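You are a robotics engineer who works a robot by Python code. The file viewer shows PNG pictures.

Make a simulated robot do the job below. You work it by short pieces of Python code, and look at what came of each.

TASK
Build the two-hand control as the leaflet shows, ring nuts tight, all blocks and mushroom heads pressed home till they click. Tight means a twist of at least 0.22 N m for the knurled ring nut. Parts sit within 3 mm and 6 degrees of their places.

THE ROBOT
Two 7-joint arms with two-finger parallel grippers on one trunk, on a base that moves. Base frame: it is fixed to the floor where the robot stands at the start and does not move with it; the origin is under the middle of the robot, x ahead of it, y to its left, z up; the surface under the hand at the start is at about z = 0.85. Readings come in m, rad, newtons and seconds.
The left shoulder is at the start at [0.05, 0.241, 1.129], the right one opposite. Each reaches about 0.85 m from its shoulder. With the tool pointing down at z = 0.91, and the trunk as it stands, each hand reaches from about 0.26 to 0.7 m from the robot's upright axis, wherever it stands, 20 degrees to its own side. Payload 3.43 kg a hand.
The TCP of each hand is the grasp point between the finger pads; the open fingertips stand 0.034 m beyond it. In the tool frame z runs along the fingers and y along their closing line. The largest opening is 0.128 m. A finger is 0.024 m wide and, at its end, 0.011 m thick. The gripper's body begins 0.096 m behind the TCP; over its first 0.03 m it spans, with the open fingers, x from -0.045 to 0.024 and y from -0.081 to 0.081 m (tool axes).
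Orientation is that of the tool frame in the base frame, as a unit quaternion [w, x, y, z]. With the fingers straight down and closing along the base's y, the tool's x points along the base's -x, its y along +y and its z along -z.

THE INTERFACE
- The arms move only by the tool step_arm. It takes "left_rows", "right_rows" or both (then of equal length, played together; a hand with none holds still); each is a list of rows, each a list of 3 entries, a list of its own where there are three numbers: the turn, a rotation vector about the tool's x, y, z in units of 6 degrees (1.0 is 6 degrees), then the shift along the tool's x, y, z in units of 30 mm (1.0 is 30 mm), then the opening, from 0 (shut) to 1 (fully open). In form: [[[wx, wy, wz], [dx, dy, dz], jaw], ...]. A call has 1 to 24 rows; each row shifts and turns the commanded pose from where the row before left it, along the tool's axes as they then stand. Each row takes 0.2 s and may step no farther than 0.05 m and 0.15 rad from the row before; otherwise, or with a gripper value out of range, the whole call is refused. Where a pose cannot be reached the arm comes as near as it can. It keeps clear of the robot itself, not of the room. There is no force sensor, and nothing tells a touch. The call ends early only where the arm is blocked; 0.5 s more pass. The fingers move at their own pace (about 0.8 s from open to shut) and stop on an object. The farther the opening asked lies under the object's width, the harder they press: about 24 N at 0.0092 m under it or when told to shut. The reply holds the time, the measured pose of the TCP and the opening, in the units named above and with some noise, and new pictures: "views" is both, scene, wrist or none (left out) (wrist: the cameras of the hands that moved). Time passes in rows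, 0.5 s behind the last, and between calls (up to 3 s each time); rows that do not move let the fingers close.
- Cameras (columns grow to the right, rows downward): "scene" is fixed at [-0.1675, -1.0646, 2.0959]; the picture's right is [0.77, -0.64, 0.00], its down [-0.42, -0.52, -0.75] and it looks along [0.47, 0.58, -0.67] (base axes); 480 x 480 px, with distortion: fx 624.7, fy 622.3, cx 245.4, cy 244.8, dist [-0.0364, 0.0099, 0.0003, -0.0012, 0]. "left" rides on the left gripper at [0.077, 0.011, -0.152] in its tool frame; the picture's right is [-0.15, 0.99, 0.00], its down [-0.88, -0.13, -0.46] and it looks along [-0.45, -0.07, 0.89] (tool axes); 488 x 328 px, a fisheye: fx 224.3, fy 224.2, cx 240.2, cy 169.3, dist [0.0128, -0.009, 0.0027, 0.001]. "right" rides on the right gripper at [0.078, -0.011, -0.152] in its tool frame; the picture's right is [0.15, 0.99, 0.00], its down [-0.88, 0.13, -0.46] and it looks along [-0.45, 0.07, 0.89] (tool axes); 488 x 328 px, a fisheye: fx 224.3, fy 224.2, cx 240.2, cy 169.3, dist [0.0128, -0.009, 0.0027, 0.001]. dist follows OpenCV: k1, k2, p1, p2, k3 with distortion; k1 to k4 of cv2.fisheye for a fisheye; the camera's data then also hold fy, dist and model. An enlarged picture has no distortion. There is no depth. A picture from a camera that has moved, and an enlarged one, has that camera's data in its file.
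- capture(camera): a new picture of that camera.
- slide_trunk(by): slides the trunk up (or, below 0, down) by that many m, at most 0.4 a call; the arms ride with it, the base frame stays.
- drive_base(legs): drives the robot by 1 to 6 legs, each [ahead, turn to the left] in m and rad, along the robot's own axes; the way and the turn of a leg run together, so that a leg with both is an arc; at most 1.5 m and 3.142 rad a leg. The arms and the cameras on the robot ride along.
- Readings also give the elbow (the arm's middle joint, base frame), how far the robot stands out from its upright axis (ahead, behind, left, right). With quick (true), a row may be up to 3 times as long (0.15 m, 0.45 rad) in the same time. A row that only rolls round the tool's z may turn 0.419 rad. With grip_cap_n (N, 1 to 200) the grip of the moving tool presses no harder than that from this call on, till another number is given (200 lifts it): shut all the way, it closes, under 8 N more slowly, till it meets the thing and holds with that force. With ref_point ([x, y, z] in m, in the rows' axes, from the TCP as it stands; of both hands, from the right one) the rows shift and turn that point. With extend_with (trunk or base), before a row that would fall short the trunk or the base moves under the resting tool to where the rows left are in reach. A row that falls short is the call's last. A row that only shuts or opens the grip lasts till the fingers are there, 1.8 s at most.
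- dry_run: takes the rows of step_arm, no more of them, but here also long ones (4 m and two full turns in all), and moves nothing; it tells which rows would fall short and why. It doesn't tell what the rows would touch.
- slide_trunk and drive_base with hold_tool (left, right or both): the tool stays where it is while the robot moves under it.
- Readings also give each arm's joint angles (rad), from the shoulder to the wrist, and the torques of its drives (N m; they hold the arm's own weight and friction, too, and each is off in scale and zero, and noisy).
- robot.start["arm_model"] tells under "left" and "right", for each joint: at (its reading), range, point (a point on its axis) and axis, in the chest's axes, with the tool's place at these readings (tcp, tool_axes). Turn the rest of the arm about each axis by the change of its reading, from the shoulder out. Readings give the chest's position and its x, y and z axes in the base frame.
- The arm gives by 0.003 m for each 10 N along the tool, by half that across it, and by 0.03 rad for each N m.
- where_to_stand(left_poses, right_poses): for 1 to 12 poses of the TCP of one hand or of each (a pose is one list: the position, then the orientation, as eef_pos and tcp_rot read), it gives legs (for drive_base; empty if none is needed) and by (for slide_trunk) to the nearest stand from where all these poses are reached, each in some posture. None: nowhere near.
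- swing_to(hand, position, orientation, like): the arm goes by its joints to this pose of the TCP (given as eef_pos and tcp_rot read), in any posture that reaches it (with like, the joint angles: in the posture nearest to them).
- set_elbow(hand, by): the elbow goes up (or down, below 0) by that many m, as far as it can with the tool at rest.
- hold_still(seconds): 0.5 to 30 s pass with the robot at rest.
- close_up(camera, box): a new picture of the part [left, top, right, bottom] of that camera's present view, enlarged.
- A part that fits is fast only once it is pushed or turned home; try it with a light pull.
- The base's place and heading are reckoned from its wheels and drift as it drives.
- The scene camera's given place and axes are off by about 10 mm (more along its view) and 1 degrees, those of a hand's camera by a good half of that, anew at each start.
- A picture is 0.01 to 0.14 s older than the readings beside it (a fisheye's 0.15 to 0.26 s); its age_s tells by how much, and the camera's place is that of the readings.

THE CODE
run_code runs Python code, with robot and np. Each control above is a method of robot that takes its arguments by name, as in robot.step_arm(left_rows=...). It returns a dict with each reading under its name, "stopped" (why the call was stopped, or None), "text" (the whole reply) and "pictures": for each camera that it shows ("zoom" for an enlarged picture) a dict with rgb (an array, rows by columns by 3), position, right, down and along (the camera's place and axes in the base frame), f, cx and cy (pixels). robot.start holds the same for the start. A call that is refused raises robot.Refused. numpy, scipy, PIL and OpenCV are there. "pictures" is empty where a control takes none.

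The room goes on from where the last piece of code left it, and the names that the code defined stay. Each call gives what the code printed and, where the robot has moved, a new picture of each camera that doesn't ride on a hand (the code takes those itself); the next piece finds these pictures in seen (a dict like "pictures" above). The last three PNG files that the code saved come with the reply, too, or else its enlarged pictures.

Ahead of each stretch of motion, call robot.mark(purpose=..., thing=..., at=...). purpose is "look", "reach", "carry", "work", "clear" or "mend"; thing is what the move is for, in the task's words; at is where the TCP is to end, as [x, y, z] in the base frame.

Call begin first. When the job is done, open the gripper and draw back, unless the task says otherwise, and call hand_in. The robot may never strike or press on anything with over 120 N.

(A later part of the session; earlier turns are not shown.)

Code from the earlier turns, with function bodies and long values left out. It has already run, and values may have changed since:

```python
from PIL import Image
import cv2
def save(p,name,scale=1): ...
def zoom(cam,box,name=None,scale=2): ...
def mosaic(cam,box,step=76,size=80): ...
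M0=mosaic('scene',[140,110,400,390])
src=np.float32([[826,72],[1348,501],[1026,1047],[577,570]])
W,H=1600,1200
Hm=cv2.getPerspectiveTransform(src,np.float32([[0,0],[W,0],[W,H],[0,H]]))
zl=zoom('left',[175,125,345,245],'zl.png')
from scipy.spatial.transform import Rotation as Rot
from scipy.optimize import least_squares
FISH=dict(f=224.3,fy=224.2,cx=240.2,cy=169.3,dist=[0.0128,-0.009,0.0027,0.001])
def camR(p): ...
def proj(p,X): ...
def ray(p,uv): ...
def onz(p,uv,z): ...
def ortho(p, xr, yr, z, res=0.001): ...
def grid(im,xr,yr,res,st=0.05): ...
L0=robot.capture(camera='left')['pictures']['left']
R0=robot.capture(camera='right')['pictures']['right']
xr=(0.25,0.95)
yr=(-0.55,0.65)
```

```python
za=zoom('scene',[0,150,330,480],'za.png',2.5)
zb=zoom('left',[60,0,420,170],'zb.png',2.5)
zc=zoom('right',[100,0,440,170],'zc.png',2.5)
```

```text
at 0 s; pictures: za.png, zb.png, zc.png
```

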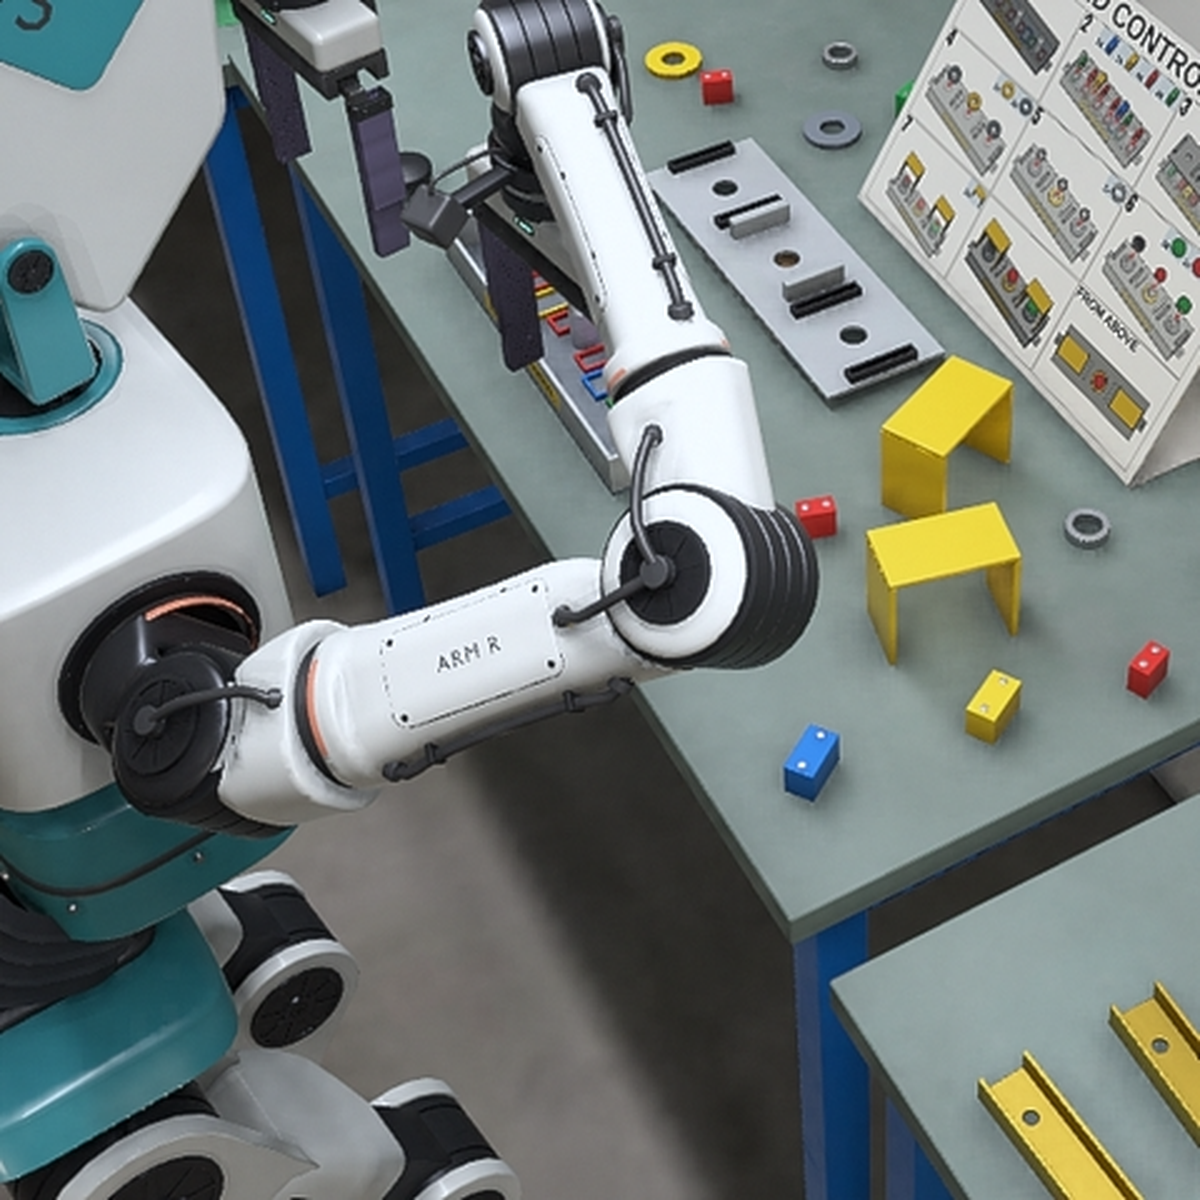

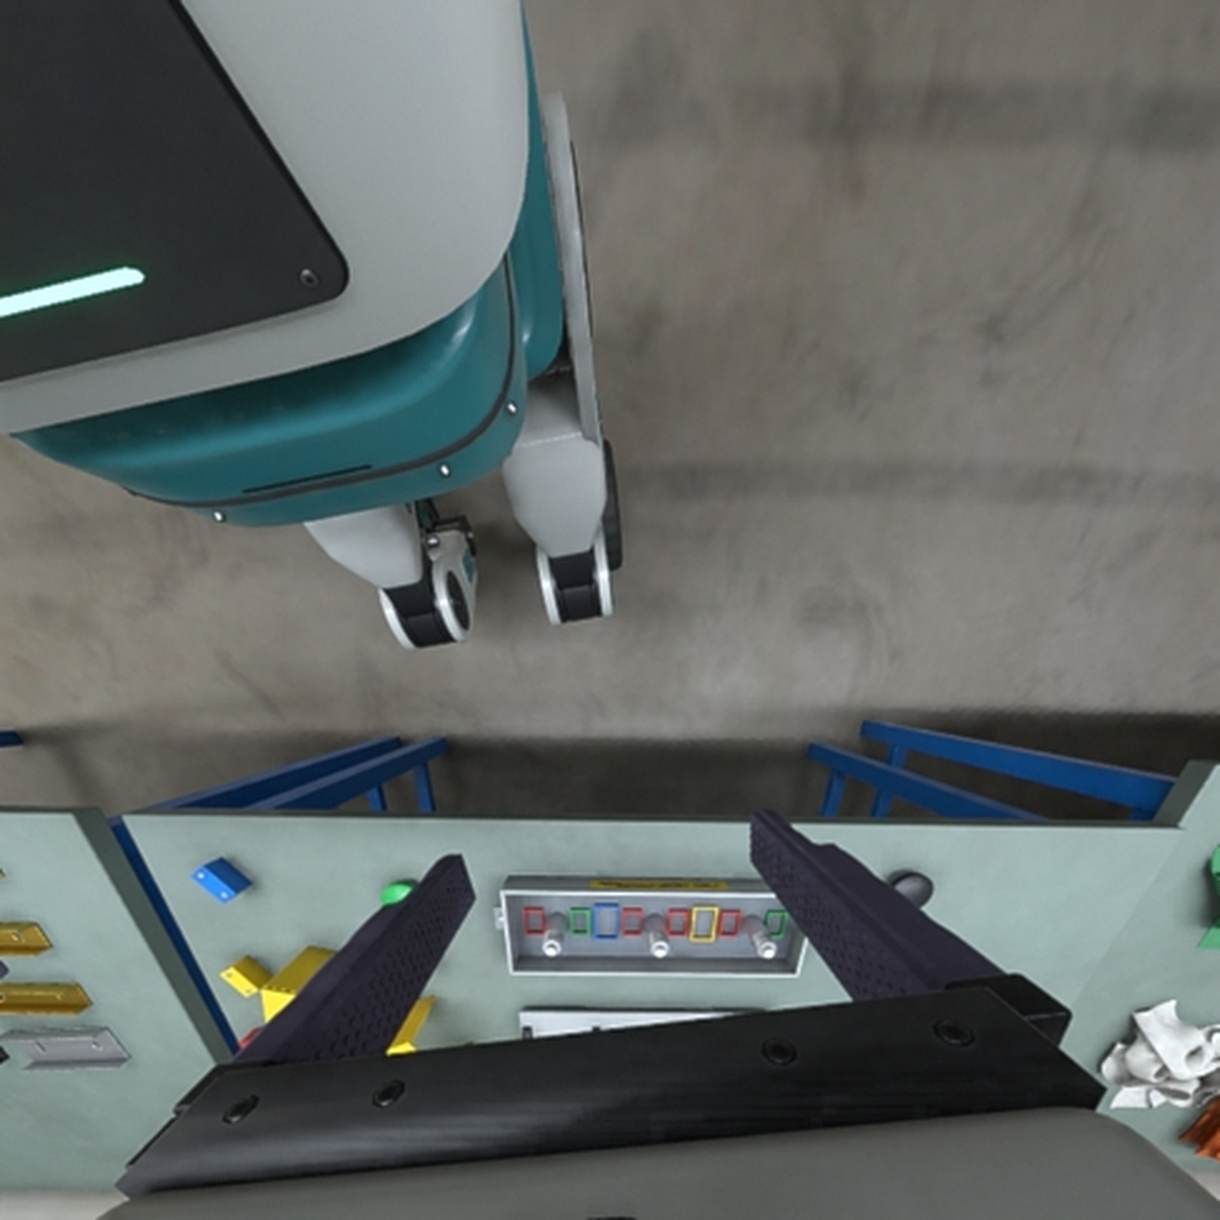

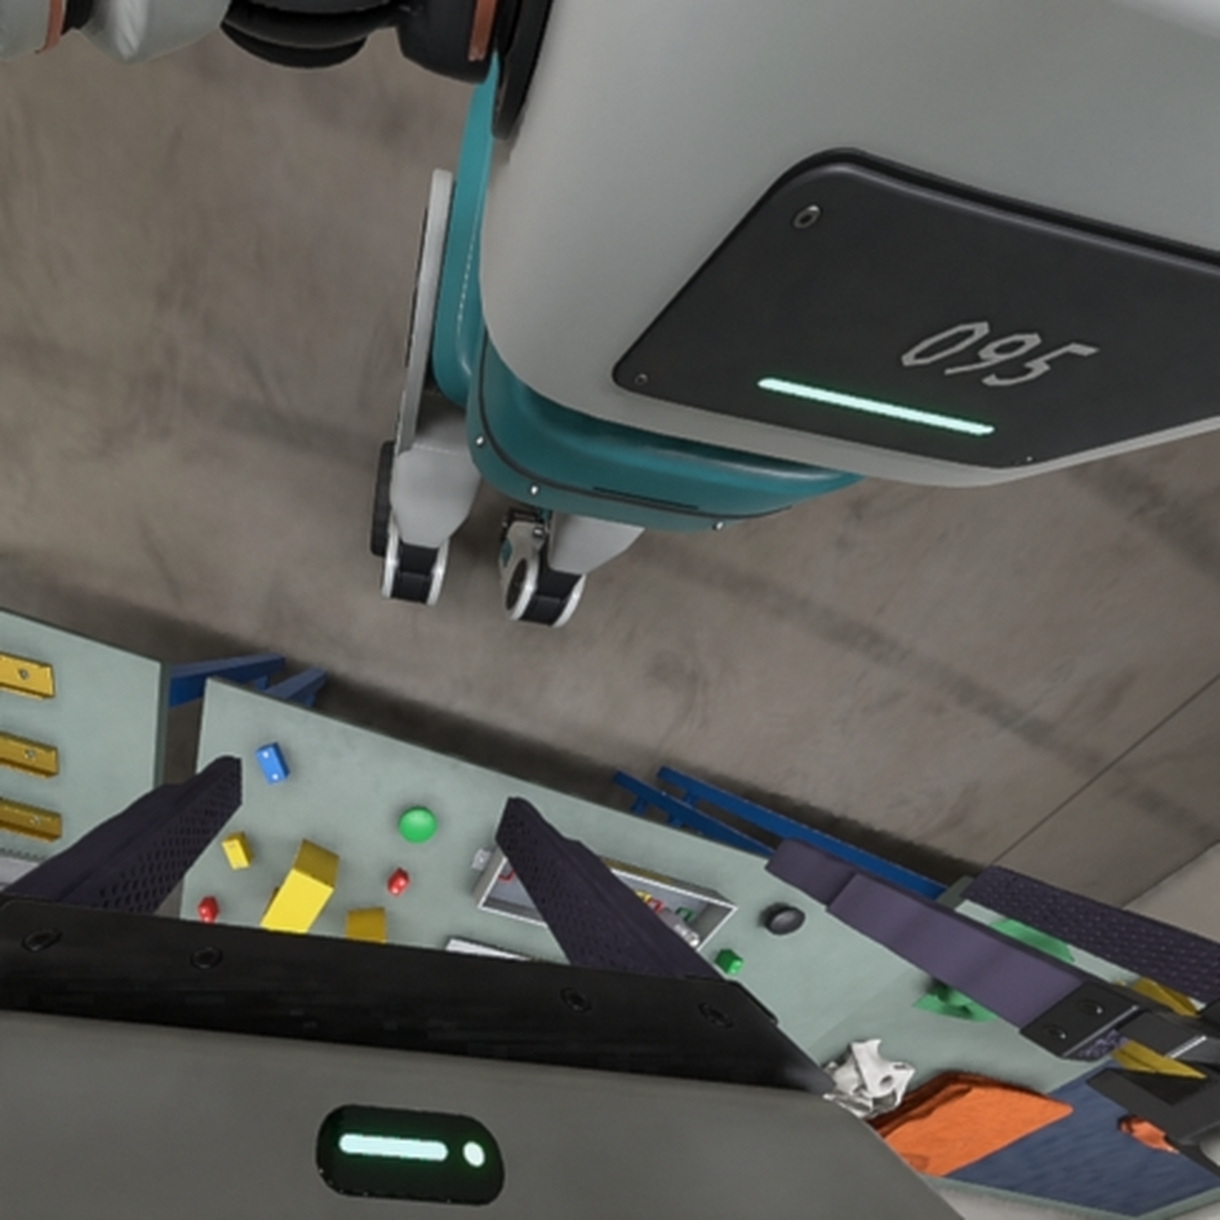

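```python
def tri(obs):
    A=np.zeros((3,3));b=np.zeros(3)
    for p,uv in obs:
        d=ray(p,uv)[0]; P=np.eye(3)-np.outer(d,d); A+=P; b+=P@p['position']
    X=np.linalg.solve(A,b)
    res=[np.linalg.norm(np.cross(X-p['position'],ray(p,uv)[0])) for p,uv in obs]
    return X,np.round(res,4)
np.set_printoptions(precision=4,suppress=True,linewidth=150)
s=2.5
for a,b in [((444,470),(719,526)),((219,517),(533,490)),((580,622),(545,625)),((435,645),(410,602))]:
    print(tri([(zb,np.array(a)/s),(zc,np.array(b)/s)]))
qd=[0,0,1,0]
for pos in ([0.88,-0.30,0.89],[0.98,-0.17,0.89],[0.85,-0.39,0.89]):
    r=robot.where_to_stand(right_poses=[pos+qd]); print(pos,r['text'])
for pos in ([0.92,0.25,0.89],[0.93,0.36,0.89],[0.81,0.46,0.89]):
    r=robot.where_to_stand(left_poses=[pos+qd]); print(pos,r['text'])
xr=(0.55,1.2); yr=(-0.55,0.65)
Image.fromarray(grid(ortho(M0,xr,yr,0.85,0.001),xr,yr,0.001)).save('os.png')
```

```text
(array([0.1298, 0.0756, 0.936 ]), array([0.0041, 0.0041]))
(array([ 0.13  , -0.0786,  0.9353]), array([0.0043, 0.0043]))
(array([0.1771, 0.1258, 0.4995]), array([0.0067, 0.0067]))
(array([ 0.1715, -0.124 ,  0.4573]), array([0.0047, 0.0047]))
[0.88, -0.3, 0.89] legs: [[0.0, -0.464], [0.1677, 0.0], [0.0, 1.511]]
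by: 0.0
[0.98, -0.17, 0.89] legs: None
by: None
[0.85, -0.39, 0.89] legs: [[0.0, -0.464], [0.1677, 0.0], [0.0, 1.511]]
by: 0.0
[0.92, 0.25, 0.89] legs: [[0.0, 0.588], [0.2704, 0.0], [0.0, -2.159]]
by: -0.1
[0.93, 0.36, 0.89] legs: [[0.0, 1.03], [0.4373, 0.0], [0.0, -2.077]]
by: -0.1
[0.81, 0.46, 0.89] legs: [[0.0, 0.588], [0.2704, 0.0], [0.0, -0.85]]
by: 0.0
at 0 s; pictures: scene, os.png
```

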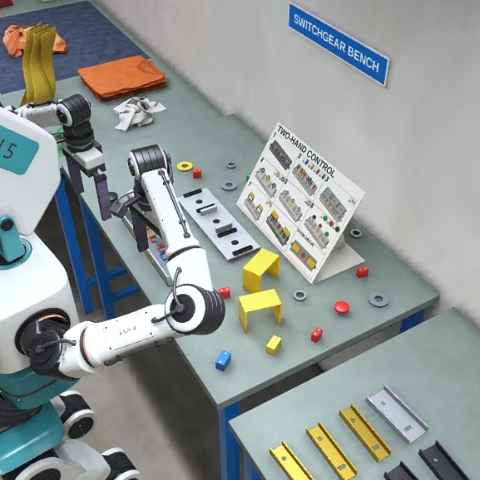

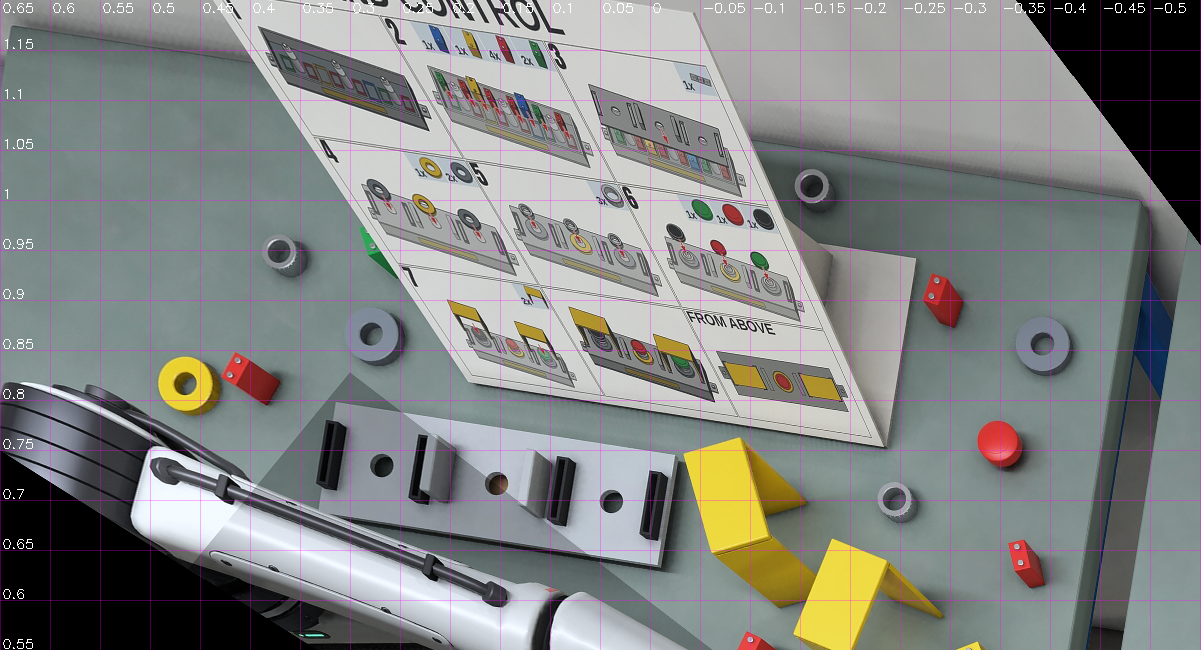

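```python
za=zoom('scene',[0,310,160,470],'za.png',2)
zb=zoom('left',[110,0,260,110],'zb.png',2)
zc=zoom('right',[215,0,365,110],'zc.png',2)
r=robot.capture(camera='left'); print(r.keys(), r['text'])
```

```text
dict_keys(['stopped', 'text', 'taken', 'pictures']) taken
at 0 s; pictures: za.png, zb.png, zc.png
```

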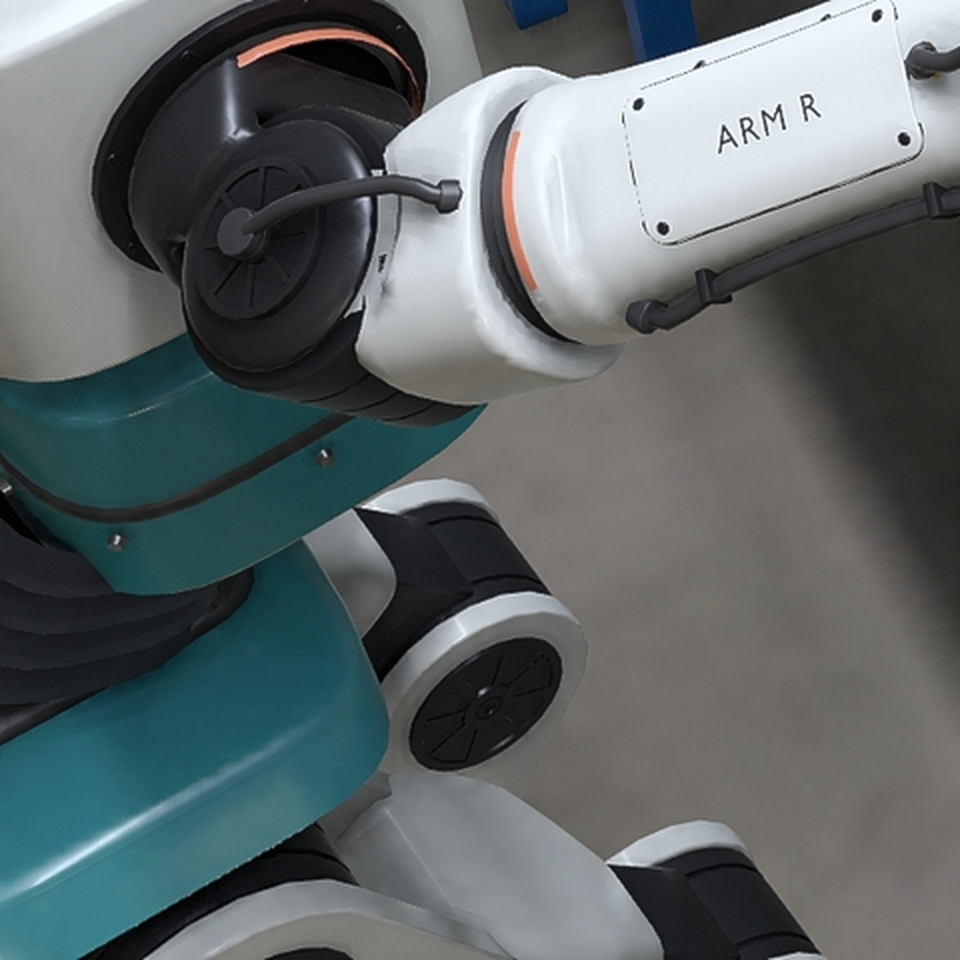

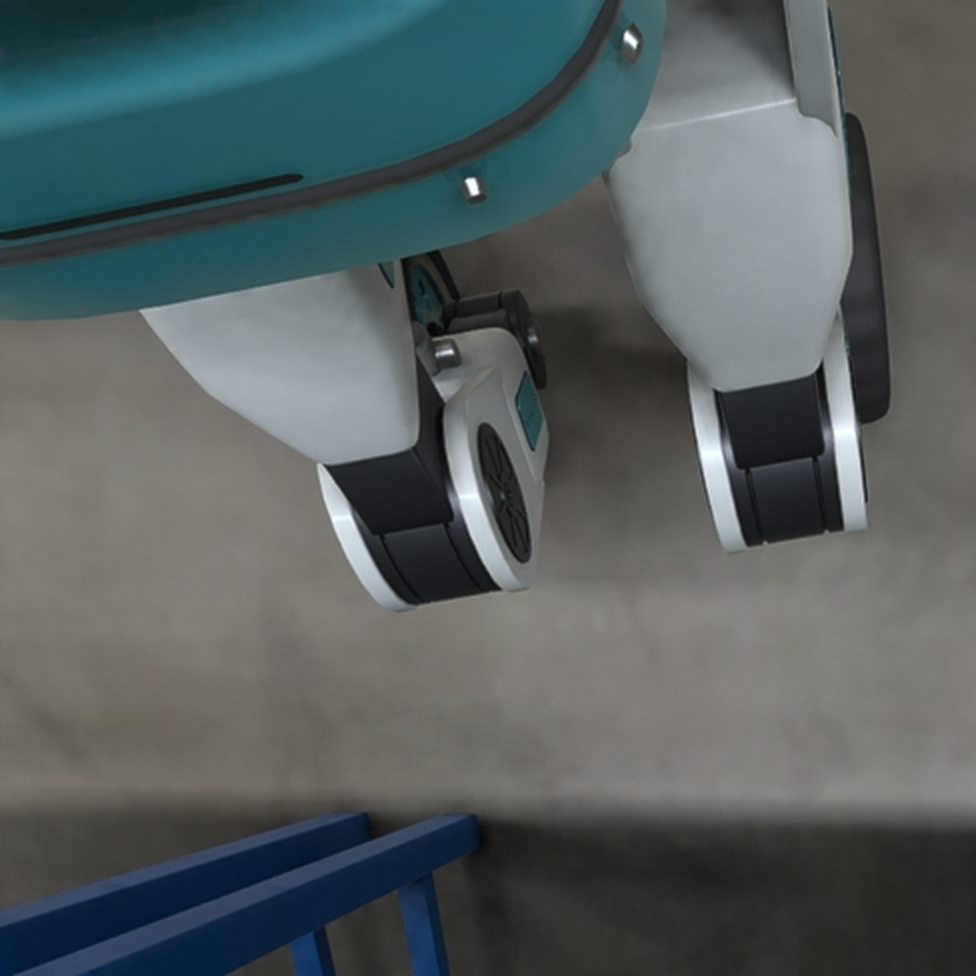

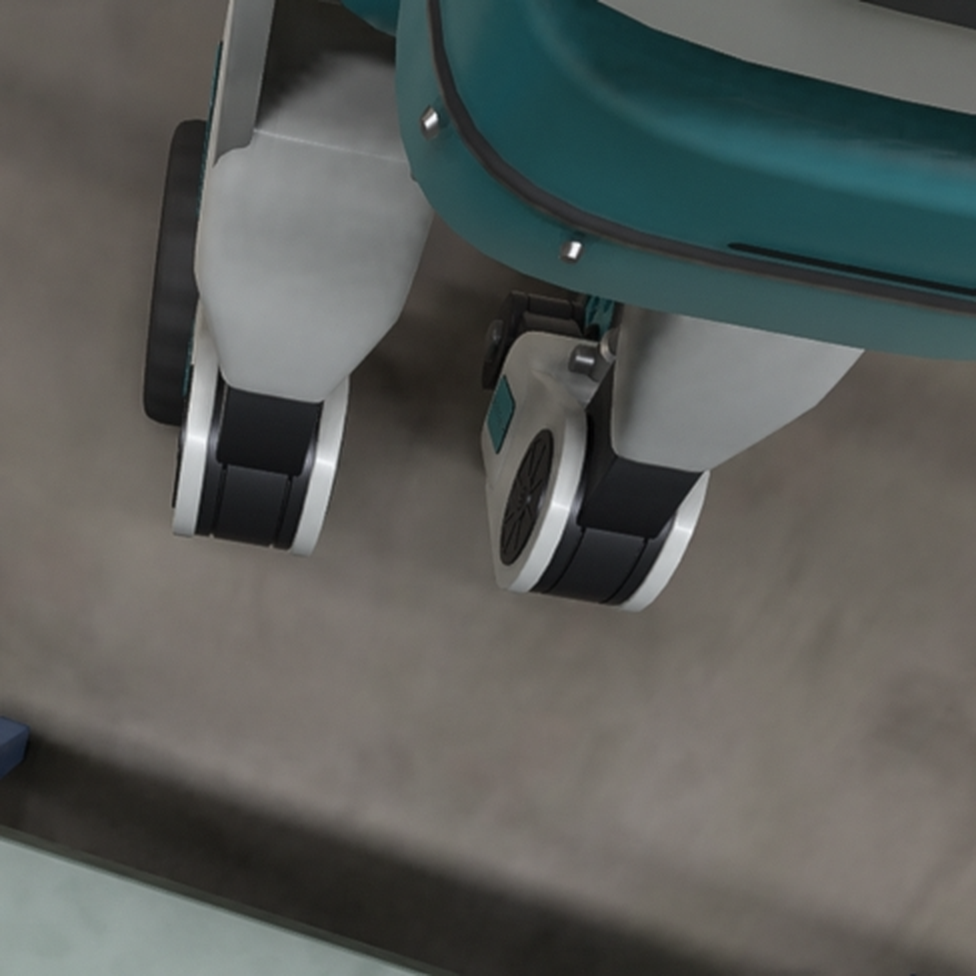

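```python
def quatR(q): return Rot.from_quat([q[1],q[2],q[3],q[0]]).as_matrix()
def Rquat(R):
    q=Rot.from_matrix(R).as_quat(); return [float(q[3]),float(q[0]),float(q[1]),float(q[2])]
FT={}
FT['la']=zoom('left',[115,135,195,215]); FT['lb']=zoom('left',[290,115,370,195])
FT['ra']=zoom('right',[115,105,195,185]); FT['rb']=zoom('right',[290,125,370,205])
def drawfing(z,hand):
    im=cv2.resize(z['rgb'],None,fx=2,fy=2,interpolation=cv2.INTER_CUBIC)
    im=np.clip((im/255.)**0.6*255,0,255).astype(np.uint8)
    am=robot.start['arm_model'][hand]
    t=np.array(am['tcp'])+[0,0,1.1291]; R=np.array(am['tool_axes']).T
    for sy in(-1,1):
        for sx in (-1,1):
            for zz in (0.034,0.0):
                for w in (0.064,0.075):
                    uv=proj(z,t+R@np.array([sx*.012,sy*w,zz]))[0]
                    cv2.circle(im,tuple(int(round(a*2+.5)) for a in uv),3,(255,0,0) if w==0.064 else (255,255,0),-1)
    return im
Image.fromarray(np.hstack([drawfing(FT['la'],'left'),drawfing(FT['lb'],'left')])).save('a.png')
Image.fromarray(np.hstack([drawfing(FT['ra'],'right'),drawfing(FT['rb'],'right')])).save('b.png')
```

```text
at 0 s; pictures: a.png, b.png
```

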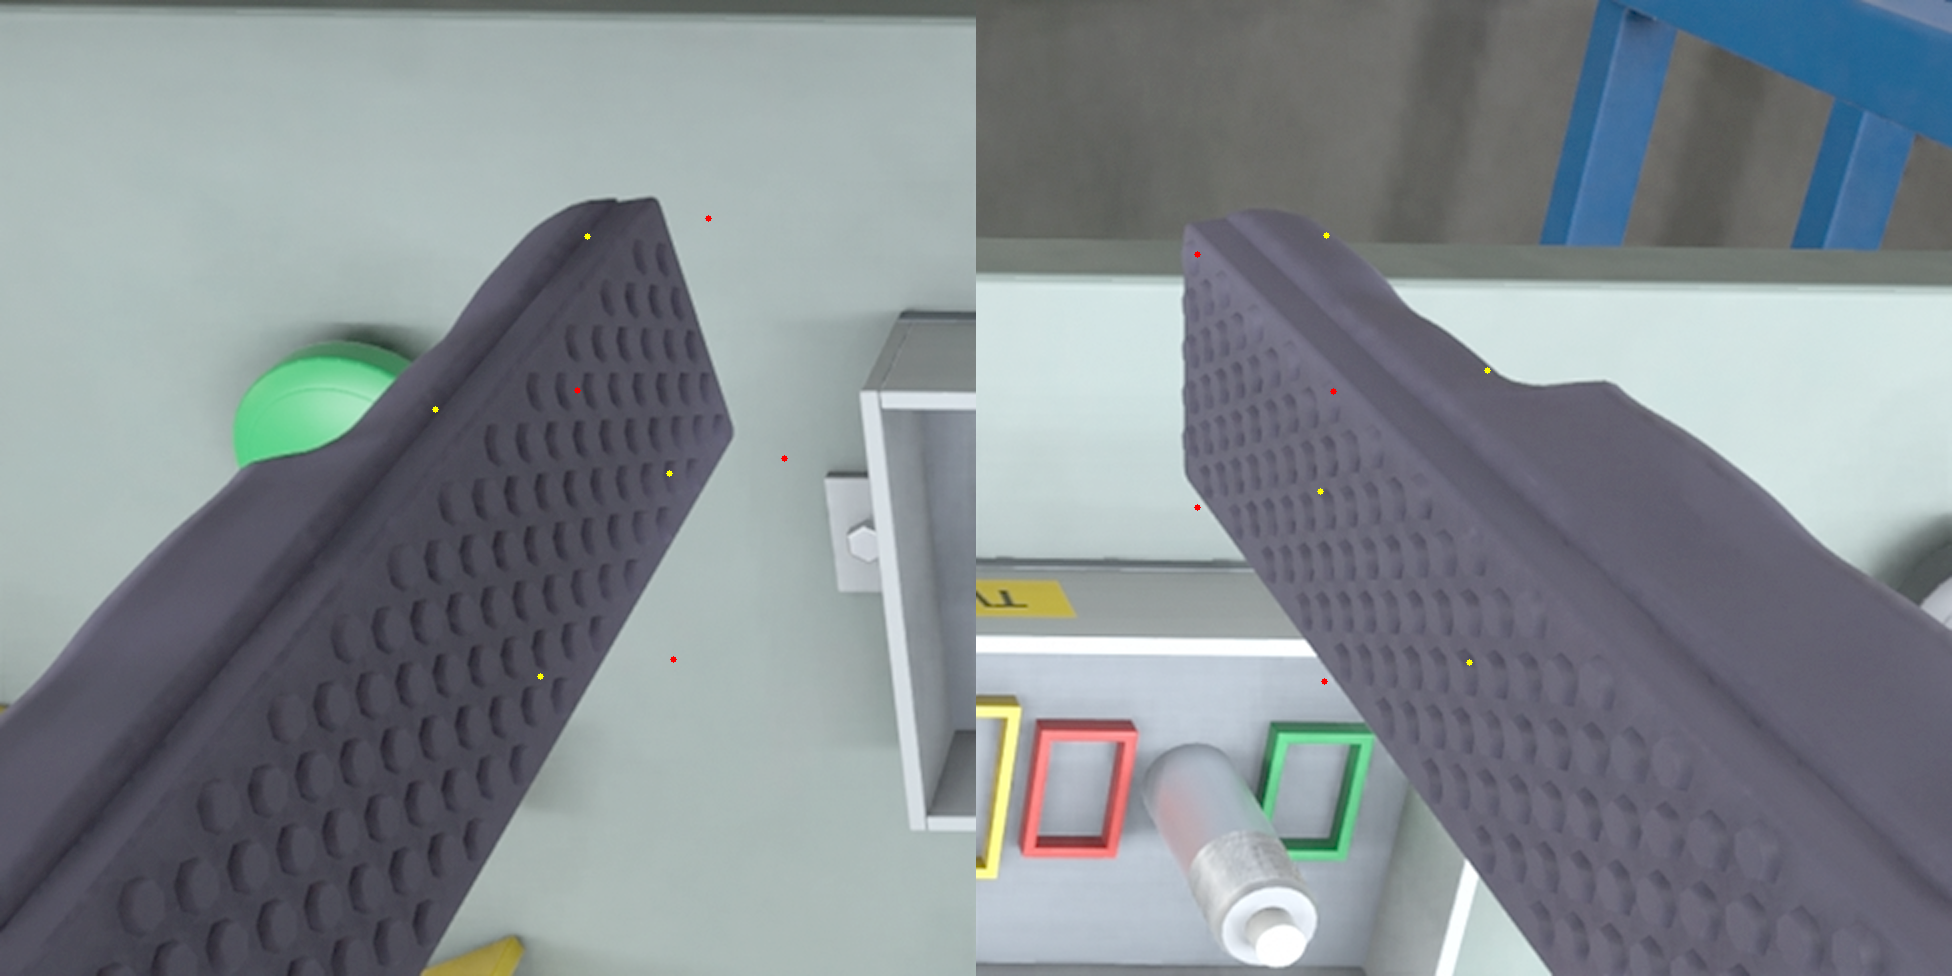

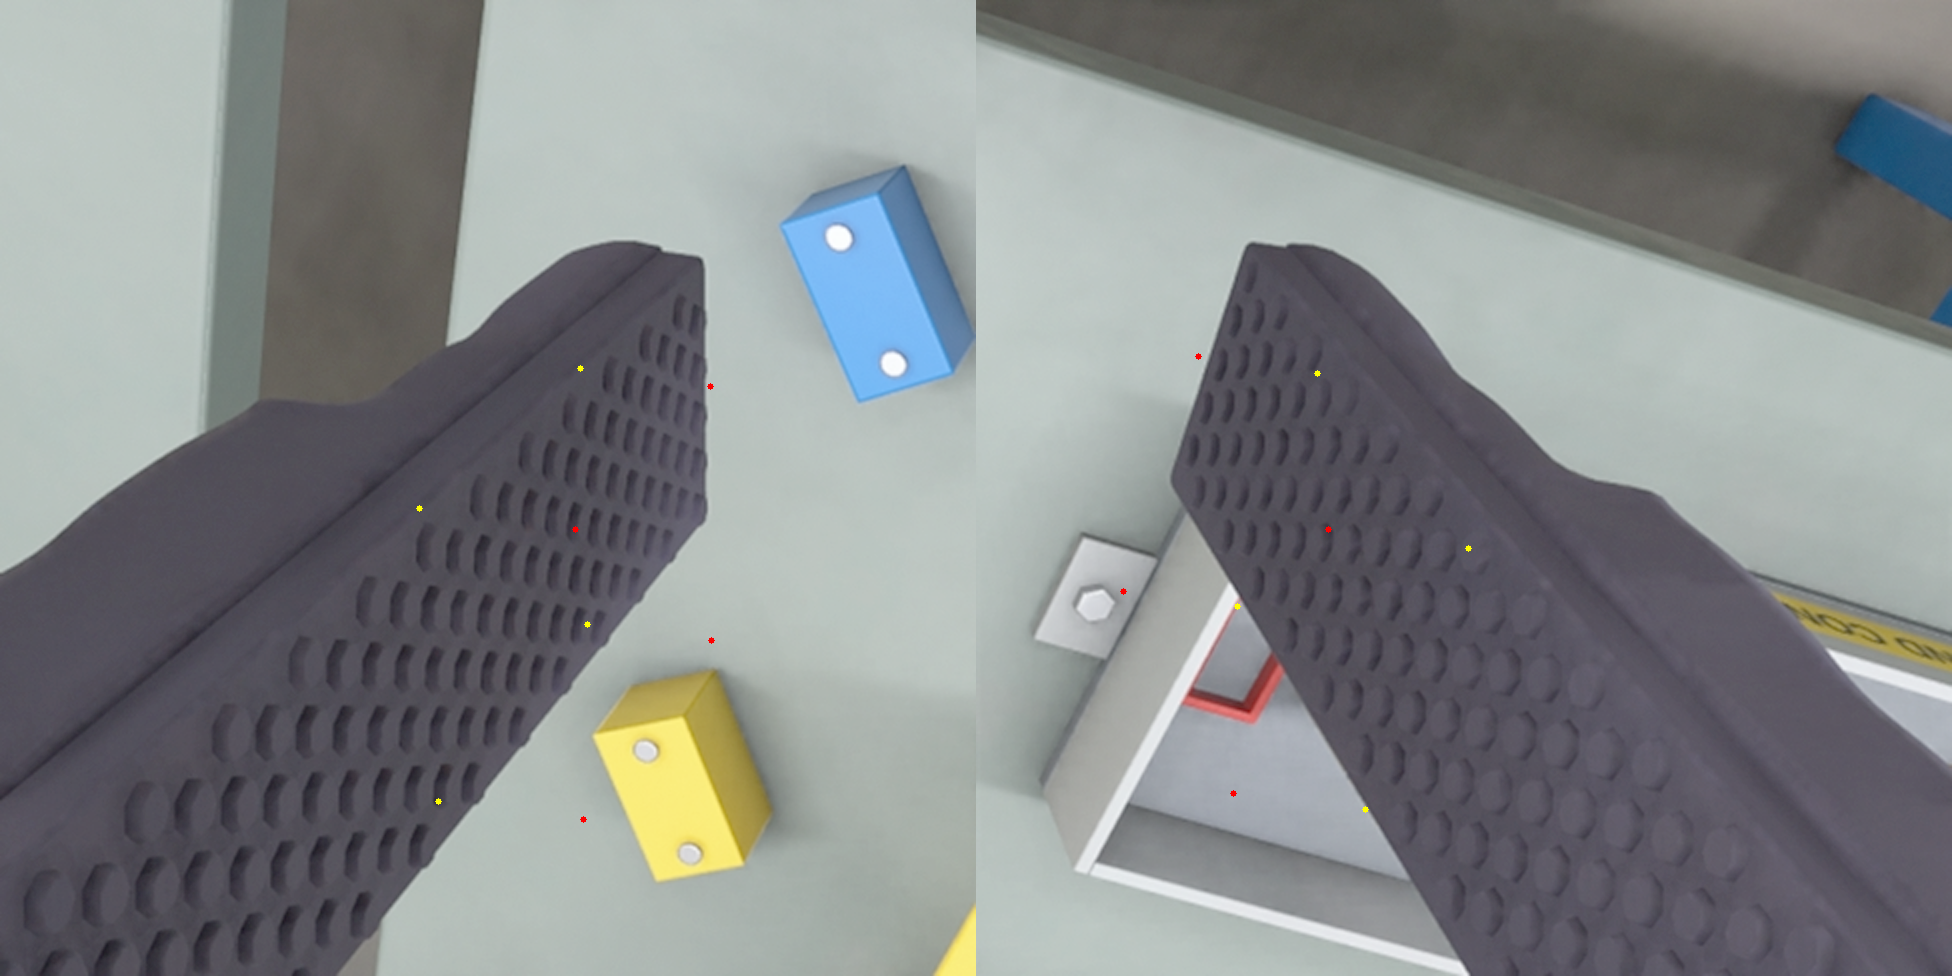

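```python
import pickle
RAW={'left':dict(FISH,model='fisheye'),'right':dict(FISH,model='fisheye'),'scene':dict(f=624.7,fy=622.3,cx=245.4,cy=244.8,dist=[-0.0364,0.0099,0.0003,-0.0012,0])}
SIZE={'left':(488,328),'right':(488,328),'scene':(480,480)}
# nominal hand-eye
HE0={}
for h,p in (('left',L0),('right',R0)):
    am=robot.start['arm_model'][h]; Rt=np.array(am['tool_axes']).T; u,s_,vt=np.linalg.svd(Rt); Rt=u@vt
    t=np.array(am['tcp'])+np.array(robot.start['chest position'])
    print(h,Rt.T@(p['position']-t),(Rt.T@camR(p)).T)
    t2=np.array(robot.start[h+'_eef_pos']); print(Rt.T@(p['position']-t2))
DC={'left':np.zeros(6),'right':np.zeros(6),'scene':np.zeros(6)}   # corrections in the camera's frame
def corr(p,dc=None):
    if dc is None: dc=DC[p['cam']]
    q=dict(p); R=camR(p); R2=R@Rot.from_rotvec(dc[:3]).as_matrix()
    q['position']=p['position']+R@dc[3:]; q['right'],q['down'],q['along']=R2.T; return q
def zoom(cam,box,name=None,scale=2):
    z=robot.close_up(camera=cam,box=[float(b) for b in box])['pictures']['zoom']; z['cam']=cam
    if name: save(z,name,scale)
    return z
def cap(cam):
    p=robot.capture(camera=cam)['pictures'][cam]; p['cam']=cam; return p
def zoomat(cam,X,size=80,base=None):
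    if base is None: base=cap(cam)
    uv=proj(corr(base),X)[0]; W,H=SIZE[cam]
    x=int(np.clip(round(uv[0]-size/2),0,W-size)); y=int(np.clip(round(uv[1]-size/2),0,H-size))
    return zoom(cam,[x,y,x+size,y+size])
for k in FT: FT[k]['cam']='left' if k[0]=='l' else 'right'
M0['cam']='scene'; L0['cam']='left'; R0['cam']='right'
def sheet(zs,name,scale=1.5,ncol=3,gamma=1.0,marks=None):
    ims=[]
    for i,z in enumerate(zs):
        im=z['rgb'] if isinstance(z,dict) else z
        im=cv2.resize(im,(int(488*scale),int(488*scale)),interpolation=cv2.INTER_CUBIC) if im.shape[0]==im.shape[1]==488 else cv2.resize(im,None,fx=scale,fy=scale,interpolation=cv2.INTER_CUBIC)
        if gamma!=1: im=np.clip((im/255.)**gamma*255,0,255).astype(np.uint8)
        if marks and marks[i] is not None:
            for uv in marks[i]: cv2.drawMarker(im,tuple(int(round((a+.5)*scale-.5)) for a in uv),(255,0,255),cv2.MARKER_CROSS,9,1)
        c=np.zeros((int(488*scale),int(488*scale),3),np.uint8); c[:im.shape[0],:im.shape[1]]=im[:c.shape[0],:c.shape[1]]; ims.append(c)
    while len(ims)%ncol: ims.append(np.zeros_like(ims[0]))
    Image.fromarray(np.vstack([np.hstack(ims[i:i+ncol]) for i in range(0,len(ims),ncol)])).save(name)
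V={}
V['l_blue']=zoomat('left',[0.395,-0.3,0.87],60); V['l_yel']=zoomat('left',[0.53,-0.3,0.88],60); V['l_h1']=zoomat('left',[0.55,0.04,0.88],85); V['l_h2']=zoomat('left',[0.55,0.2,0.88],85)
V['r_red1']=zoomat('right',[0.56,-0.15,0.87],80); V['r_red2']=zoomat('right',[0.58,-0.33,0.87],70); V['r_g1']=zoomat('right',[0.57,0.42,0.87],70);V['r_lid']=zoomat('right',[0.6,0.05,0.87],70)
sheet([V[k] for k in ('l_blue','l_yel','l_h1','l_h2')],'a.png',2,2); sheet([V[k] for k in ('r_red1','r_red2','r_g1','r_lid')],'b.png',2,2)
```

```text
left [ 0.0767  0.0108 -0.1522] [[-0.1466  0.9892 -0.0001]
 [-0.8812 -0.1306 -0.4544]
 [-0.4495 -0.0665  0.8908]]
[ 0.0762  0.0111 -0.1512]
right [ 0.0782 -0.0111 -0.1511] [[ 0.1457  0.9893 -0.0003]
 [-0.8807  0.1296 -0.4555]
 [-0.4506  0.0666  0.8902]]
[ 0.078  -0.0106 -0.1512]
at 0 s; pictures: a.png, b.png
```

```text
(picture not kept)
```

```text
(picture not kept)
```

```python
def ortho3(R):
    u,s_,vt=np.linalg.svd(R); return u@vt
HE0={'left':(np.array([0.0767,0.0108,-0.1520]),ortho3(np.array([[-0.1466,0.9892,0],[-0.8812,-0.1305,-0.4544],[-0.4494,-0.0666,0.8909]]).T)),
     'right':(np.array([0.0782,-0.0108,-0.1517]),ortho3(np.array([[0.1466,0.9892,0],[-0.8812,0.1305,-0.4544],[-0.4494,0.0666,0.8909]]).T))}
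def toolof(p):
    # tool pose from a picture's (uncorrected) camera data
    t,R=HE0[p['cam']]; Rt=camR(p)@R.T; return p['position']-Rt@t,Rt
for p in (L0,R0): print(toolof(p)[0],Rquat(toolof(p)[1]))
V.update(FT); V['M0']=M0
OBS=[]
def add(v,s,**pts):
    for k,uv in pts.items(): OBS.append((v,k,(np.array(uv,float)+.5)/s-.5))
s=966/488
add('l_blue',s,b1=(518,479),b2=(620,562),tc=(183,220))
add('l_yel',s,y1=(388,412),y2=(477,488),g2b=(764,277))
add('l_h1',s,bolt=(281,229),rFR=(331,525),lidc=(382,733),pR=(554,402),sk=(517,308))
add('l_h2',s,pM=(359,512)); add('lb',2,pL=(304,944))
add('ra',2,b1=(839,237),b2=(893,363),y1=(646,750),y2=(690,853))
add('rb',2,bolt=(119,603))
add('r_red1',s,r11=(726,394),r12=(681,446),g2b=(313,215),g1b=(611,549))
add('r_red2',s,r21=(298,585),r22=(318,645))
add('r_g1',s,pL=(224,419))
add('r_lid',s,lidc=(158,487),rFR=(333,279),sk=(543,106))
add('M0',1,b1=(483,1509),b2=(513,1459),y1=(785,1414),y2=(816,1369),r21=(1048,1340),r22=(1068,1318),r11=(488,1081),r12=(523,1075),g1b=(615,1078),lidc=(524,900),tc=(465,1768))
FOBS=[('la',(656,199),(.012,-.064,.034)),('la',(734,433),(-.012,-.064,.034)),('lb',(210,226),(.012,.064,.034)),('lb',(209,474),(-.012,.064,.034)),
      ('ra',(703,259),(.012,-.064,.034)),('ra',(707,517),(-.012,-.064,.034)),('rb',(272,244),(.012,.064,.034)),('rb',(195,481),(-.012,.064,.034))]
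FLINE=[('la',(422,975),-1),('lb',(580,975),1),('ra',(335,975),-1),('rb',(495,975),1)]
names=sorted({k for v,k,uv in OBS if sum(1 for o in OBS if o[1]==k)>1})
def resid(x,verbose=False):
    dc={'left':x[0:6],'right':x[6:12],'scene':x[12:18]}; fw,fo,ft=x[18:21]
    P=dict(zip(names,x[21:].reshape(-1,3))); r=[]
    for c,(sr,sp) in (('left',(.008,.006)),('right',(.008,.006)),('scene',(.015,.012))): r+=list(dc[c][:3]/sr)+list(dc[c][3:]/sp)
    r+=[fw/.0007,fo/.0007,ft/.0007]
    for v,k,uv in OBS:
        if k in P:
            e=proj(corr(V[v],dc[V[v]['cam']]),P[k])[0]-uv; r+=list(e/(1.0 if v!='M0' else 1.5))
            if verbose: print(v,k,e.round(1))
    for v,uv,X in FOBS:
        t,R=toolof(V[v]); X=np.array(X)+[np.sign(X[0])*fw,np.sign(X[1])*fo,ft]
        e=proj(corr(V[v],dc[V[v]['cam']]),t+R@X)[0]-((np.array(uv)+.5)/2-.5); r+=list(e/1.0)
        if verbose: print(v,e.round(1))
    for v,uv,sy in FLINE:
        t,R=toolof(V[v]); a,b=proj(corr(V[v],dc[V[v]['cam']]),[t+R@np.array([-.012-fw,sy*(.064+fo),zz]) for zz in(.034,-.02)])
        d=(b-a)/np.linalg.norm(b-a); q=(np.array(uv)+.5)/2-.5-a; e=d[0]*q[1]-d[1]*q[0]; r.append(e/3)
        if verbose: print(v,'line',e)
    r+=[(P['b1'][2]-P[k][2])/.0003 for k in('b2','y1','y2')]+[(P['r11'][2]-P[k][2])/.0003 for k in('r12','r21','r22')]+[(P['g1b'][2]-P['g2b'][2])/.0005,(P['tc'][2]-P['g2b'][2])/.002]
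    return np.array(r)
x0=np.r_[np.zeros(21),np.ravel([tri([(V[v],uv) for v,k2,uv in OBS if k2==k])[0] for k in names])]
sol=least_squares(resid,x0,loss='soft_l1',x_scale=0.001); resid(sol.x,True)
C=np.linalg.inv(sol.jac.T@sol.jac); print(sol.x[:18].reshape(3,6),sol.x[18:21]); print(np.sqrt(np.diag(C))[:18].reshape(3,6))
for k,p in zip(names,sol.x[21:].reshape(-1,3)): print(k,p)
DC.update(left=sol.x[:6].copy(),right=sol.x[6:12].copy(),scene=sol.x[12:18].copy())
```

```text
[0.3399 0.1524 1.1506] [0.0, 0.0, 1.0, 0.0]
[ 0.3287 -0.177   1.1845] [0.0009448311858688919, 0.0012425595967763064, 0.9999985117649869, 0.0007347159246378981]
code11:45: RuntimeWarning: invalid value encountered in divide
  d=(b-a)/np.linalg.norm(b-a); q=(np.array(uv)+.5)/2-.5-a; e=d[0]*q[1]-d[1]*q[0]; r.append(e/3)
l_blue b1 [ 0.2 -0. ]
l_blue b2 [-0.   0.1]
l_blue tc [-0.1 -0.1]
l_yel y1 [-0.2  0.5]
l_yel y2 [-0.2 -0.2]
l_yel g2b [89.2  1.1]
l_h1 bolt [-0.1 -0.5]
l_h1 rFR [0.  0.1]
l_h1 lidc [-0.4 -0.9]
l_h1 sk [0.  0.1]
lb pL [0.  0.2]
ra b1 [-0.2  0. ]
ra b2 [ 0.2 -0.1]
ra y1 [ 0.3 -0.1]
ra y2 [0.3 0. ]
rb bolt [-0.   0.5]
r_red1 r11 [ 0.1 -0. ]
r_red1 r12 [-0.   0.3]
r_red1 g2b [ -0.7 -27.5]
r_red1 g1b [-0.7  0.2]
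r_red2 r21 [-0.   0.2]
r_red2 r22 [-0.  -0.1]
r_g1 pL [ 0.  -0.3]
r_lid lidc [0.7 0.5]
r_lid rFR [ 0.  -0.1]
r_lid sk [ 0.  -0.1]
M0 b1 [-0.2  0.1]
M0 b2 [0.2 0.3]
M0 y1 [-0.2  0.4]
M0 y2 [ 0.4 -0.3]
M0 r21 [-0.2  0.3]
M0 r22 [ 0.  -0.3]
M0 r11 [0.3 0.3]
M0 r12 [-0.4  0.4]
M0 g1b [-2.1 -0.9]
M0 lidc [1.8 0. ]
M0 tc [ 0.2 -0.5]
la [ 0.2 -0.4]
la [-0.1  0.1]
lb [-0.2 -0.1]
lb [0.3 0.4]
ra [0.7 0.3]
ra [-0.7 -0.1]
rb [-0.1 -0.1]
rb [-0.1  0. ]
la line -1.2355394019667756
lb line -0.005533663965479718
ra line -0.10283213736883567
rb line 1.1242391544646466
[[-0.0079  0.0044  0.0019  0.0016  0.0005  0.0033]
 [-0.0107 -0.0059 -0.0015 -0.0012  0.0077  0.006 ]
 [ 0.0057  0.0039  0.0045 -0.001   0.0001  0.0163]] [-0.0005  0.0006 -0.0001]
[[0.0033 0.0031 0.0011 0.0007 0.0008 0.0027]
 [0.0031 0.0036 0.0011 0.0008 0.0008 0.0027]
 [0.0046 0.004  0.0031 0.0068 0.0076 0.009 ]]
b1 [ 0.3935 -0.2941  0.8772]
b2 [ 0.4187 -0.2821  0.8772]
bolt [ 0.5051 -0.0005  0.8562]
g1b [ 0.6053 -0.1202  0.8512]
g2b [ 0.516  -0.1976  0.8514]
lidc [ 0.6414 -0.0107  0.8635]
pL [0.5539 0.293  0.9192]
r11 [ 0.5438 -0.1063  0.8779]
r12 [ 0.558  -0.1134  0.8779]
r21 [ 0.6309 -0.3773  0.8779]
r22 [ 0.6463 -0.3739  0.8779]
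rFR [0.5619 0.0026 0.888 ]
sk [0.5307 0.0467 0.8597]
tc [ 0.3251 -0.3689  0.8463]
y1 [ 0.5197 -0.3357  0.8772]
y2 [ 0.546  -0.326   0.8772]
at 0 s; pictures: none, as the robot has not moved
```

```python
OBS=[o for o in OBS if not(o[0]=='r_red1' and o[1]=='g2b')]; add('r_red1',966/488,g2b=(78,97))
sol=least_squares(resid,sol.x,loss='soft_l1',x_scale=0.001)
print(sol.x[:18].reshape(3,6),sol.x[18:21],sol.cost)
PT=dict(zip(names,sol.x[21:].reshape(-1,3)))
for k in names: print(k,PT[k])
DC.update(left=sol.x[:6].copy(),right=sol.x[6:12].copy(),scene=sol.x[12:18].copy())
M=corr(M0); ZT=0.850
# leaflet
bl,br=onz(M,[(577,570),(1026,1047)],ZT); print('leaf bottom',bl,br,np.linalg.norm(bl-br))
e=(bl-br)/np.linalg.norm(bl-br)
for b,uv in((bl,(826,72)),(br,(1348,501))):
    d=ray(M,uv)[0]; t=((b-M['position'])@e)/(d@e); X=M['position']+t*d; print('top',X,np.linalg.norm(X-b))
print('foot',onz(M,[(1346,907),(1225,817)],ZT))
print('table',onz(M,[(465,1768),(1794,1108),(563,27)],ZT))
for k,uv,z in [('red3',[(1317,958),(1347,950)],.8775),('red4',[(326,368),(354,365)],.8775),('green2',[(655,396)],.8775),('yring',[(269,340)],.858),('gring1',[(532,453)],.858),('gring2',[(1425,1135)],.858),('nut1',[(955,1107)],.862),('nut2',[(546,327)],.862),('nut3',[(1289,737)],.862),('redhead',[(1205,1180)],.872),
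    ('guard1',[(615,951),(717,997),(833,877),(734,831)],.925),('guard2',[(590,1122),(634,1213),(845,1162),(802,1074)],.925),('lid',[(524,900),(719,827),(399,470)],.8635),('holes',[(355,553),(457,670),(568,797)],.8635)]:
    print(k,onz(M,uv,z).round(4).tolist())
k=488/966
print('green1',onz(corr(V['r_g1']),np.array([(382,498),(367,527)])*k,.8775),'black',onz(corr(V['r_g1']),np.array([(563,343)])*k,.872))
print('guard2 top',tri([(M,(634,1213)),(corr(V['r_red1']),np.array((3,303))*k),(corr(V['l_yel']),np.array((539,481))*k)]), tri([(M,(590,1122)),(corr(V['r_red1']),np.array((277,433))*k)]))
```

```text
[[-0.0078  0.0056  0.0022  0.0014  0.0005  0.0034]
 [-0.011  -0.0058 -0.0016 -0.0012  0.0076  0.0061]
 [ 0.004   0.0056  0.0047 -0.0028 -0.0024  0.0128]] [-0.0005  0.0005 -0.0001] 6.8356079516412525
b1 [ 0.3939 -0.2944  0.876 ]
b2 [ 0.4192 -0.2824  0.876 ]
bolt [ 0.5053 -0.0002  0.8557]
g1b [ 0.609  -0.1191  0.846 ]
g2b [ 0.5112 -0.2476  0.846 ]
lidc [ 0.6423 -0.0105  0.8625]
pL [0.5542 0.2934 0.9189]
r11 [ 0.545  -0.106   0.8761]
r12 [ 0.5593 -0.113   0.8761]
r21 [ 0.6324 -0.3779  0.8761]
r22 [ 0.6479 -0.3745  0.8761]
rFR [0.5622 0.0028 0.8875]
sk [0.531  0.047  0.8592]
tc [ 0.3254 -0.3694  0.8449]
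y1 [ 0.5204 -0.3362  0.8759]
y2 [ 0.5468 -0.3264  0.8759]
leaf bottom [0.8355 0.1862 0.85  ] [ 0.7674 -0.2295  0.85  ] 0.4212763812374777
top [0.9828 0.1621 1.1119] 0.30147371865883665
top [ 0.9142 -0.2536  1.1117] 0.30104549418332677
foot [[ 0.9545 -0.2607  0.85  ]
 [ 0.9575 -0.1773  0.85  ]]
table [[ 0.3231 -0.3722  0.85  ]
 [ 1.0111 -0.4843  0.85  ]
 [ 1.1955  0.6416  0.85  ]]
red3 [[0.8929, -0.2933, 0.8775], [0.9078, -0.2986, 0.8775]]
red4 [[0.8217, 0.3938, 0.8775], [0.8357, 0.386, 0.8775]]
green2 [[0.9472, 0.2535, 0.8775]]
yring [[0.829, 0.4612, 0.858]]
gring1 [[0.8769, 0.2766, 0.858]]
gring2 [[0.861, -0.3911, 0.858]]
nut1 [[0.7065, -0.2443, 0.862]]
nut2 [[0.9573, 0.3638, 0.862]]
nut3 [[1.0164, -0.1644, 0.862]]
redhead [[0.7536, -0.3544, 0.872]]
guard1 [[0.6112, -0.1166, 0.925], [0.6272, -0.1686, 0.925], [0.7201, -0.1431, 0.925], [0.7059, -0.0898, 0.925]]
guard2 [[0.535, -0.1916, 0.925], [0.5158, -0.2442, 0.925], [0.6035, -0.2794, 0.925], [0.6244, -0.2286, 0.925]]
lid [[0.6411, -0.0115, 0.8635], [0.748, -0.0319, 0.8635], [0.8058, 0.3054, 0.8635]]
holes [[0.7423, 0.2608, 0.8635], [0.7236, 0.1473, 0.8635], [0.7049, 0.0333, 0.8635]]
green1 [[0.6141 0.4287 0.8775]
 [0.6302 0.4318 0.8775]] black [[0.5321 0.4601 0.872 ]]
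guard2 top (array([ 0.5116, -0.2481,  0.9304]), array([0.0009, 0.0005, 0.0005])) (array([ 0.5313, -0.1962,  0.9311]), array([0., 0.]))
at 0 s; pictures: none, as the robot has not moved
```

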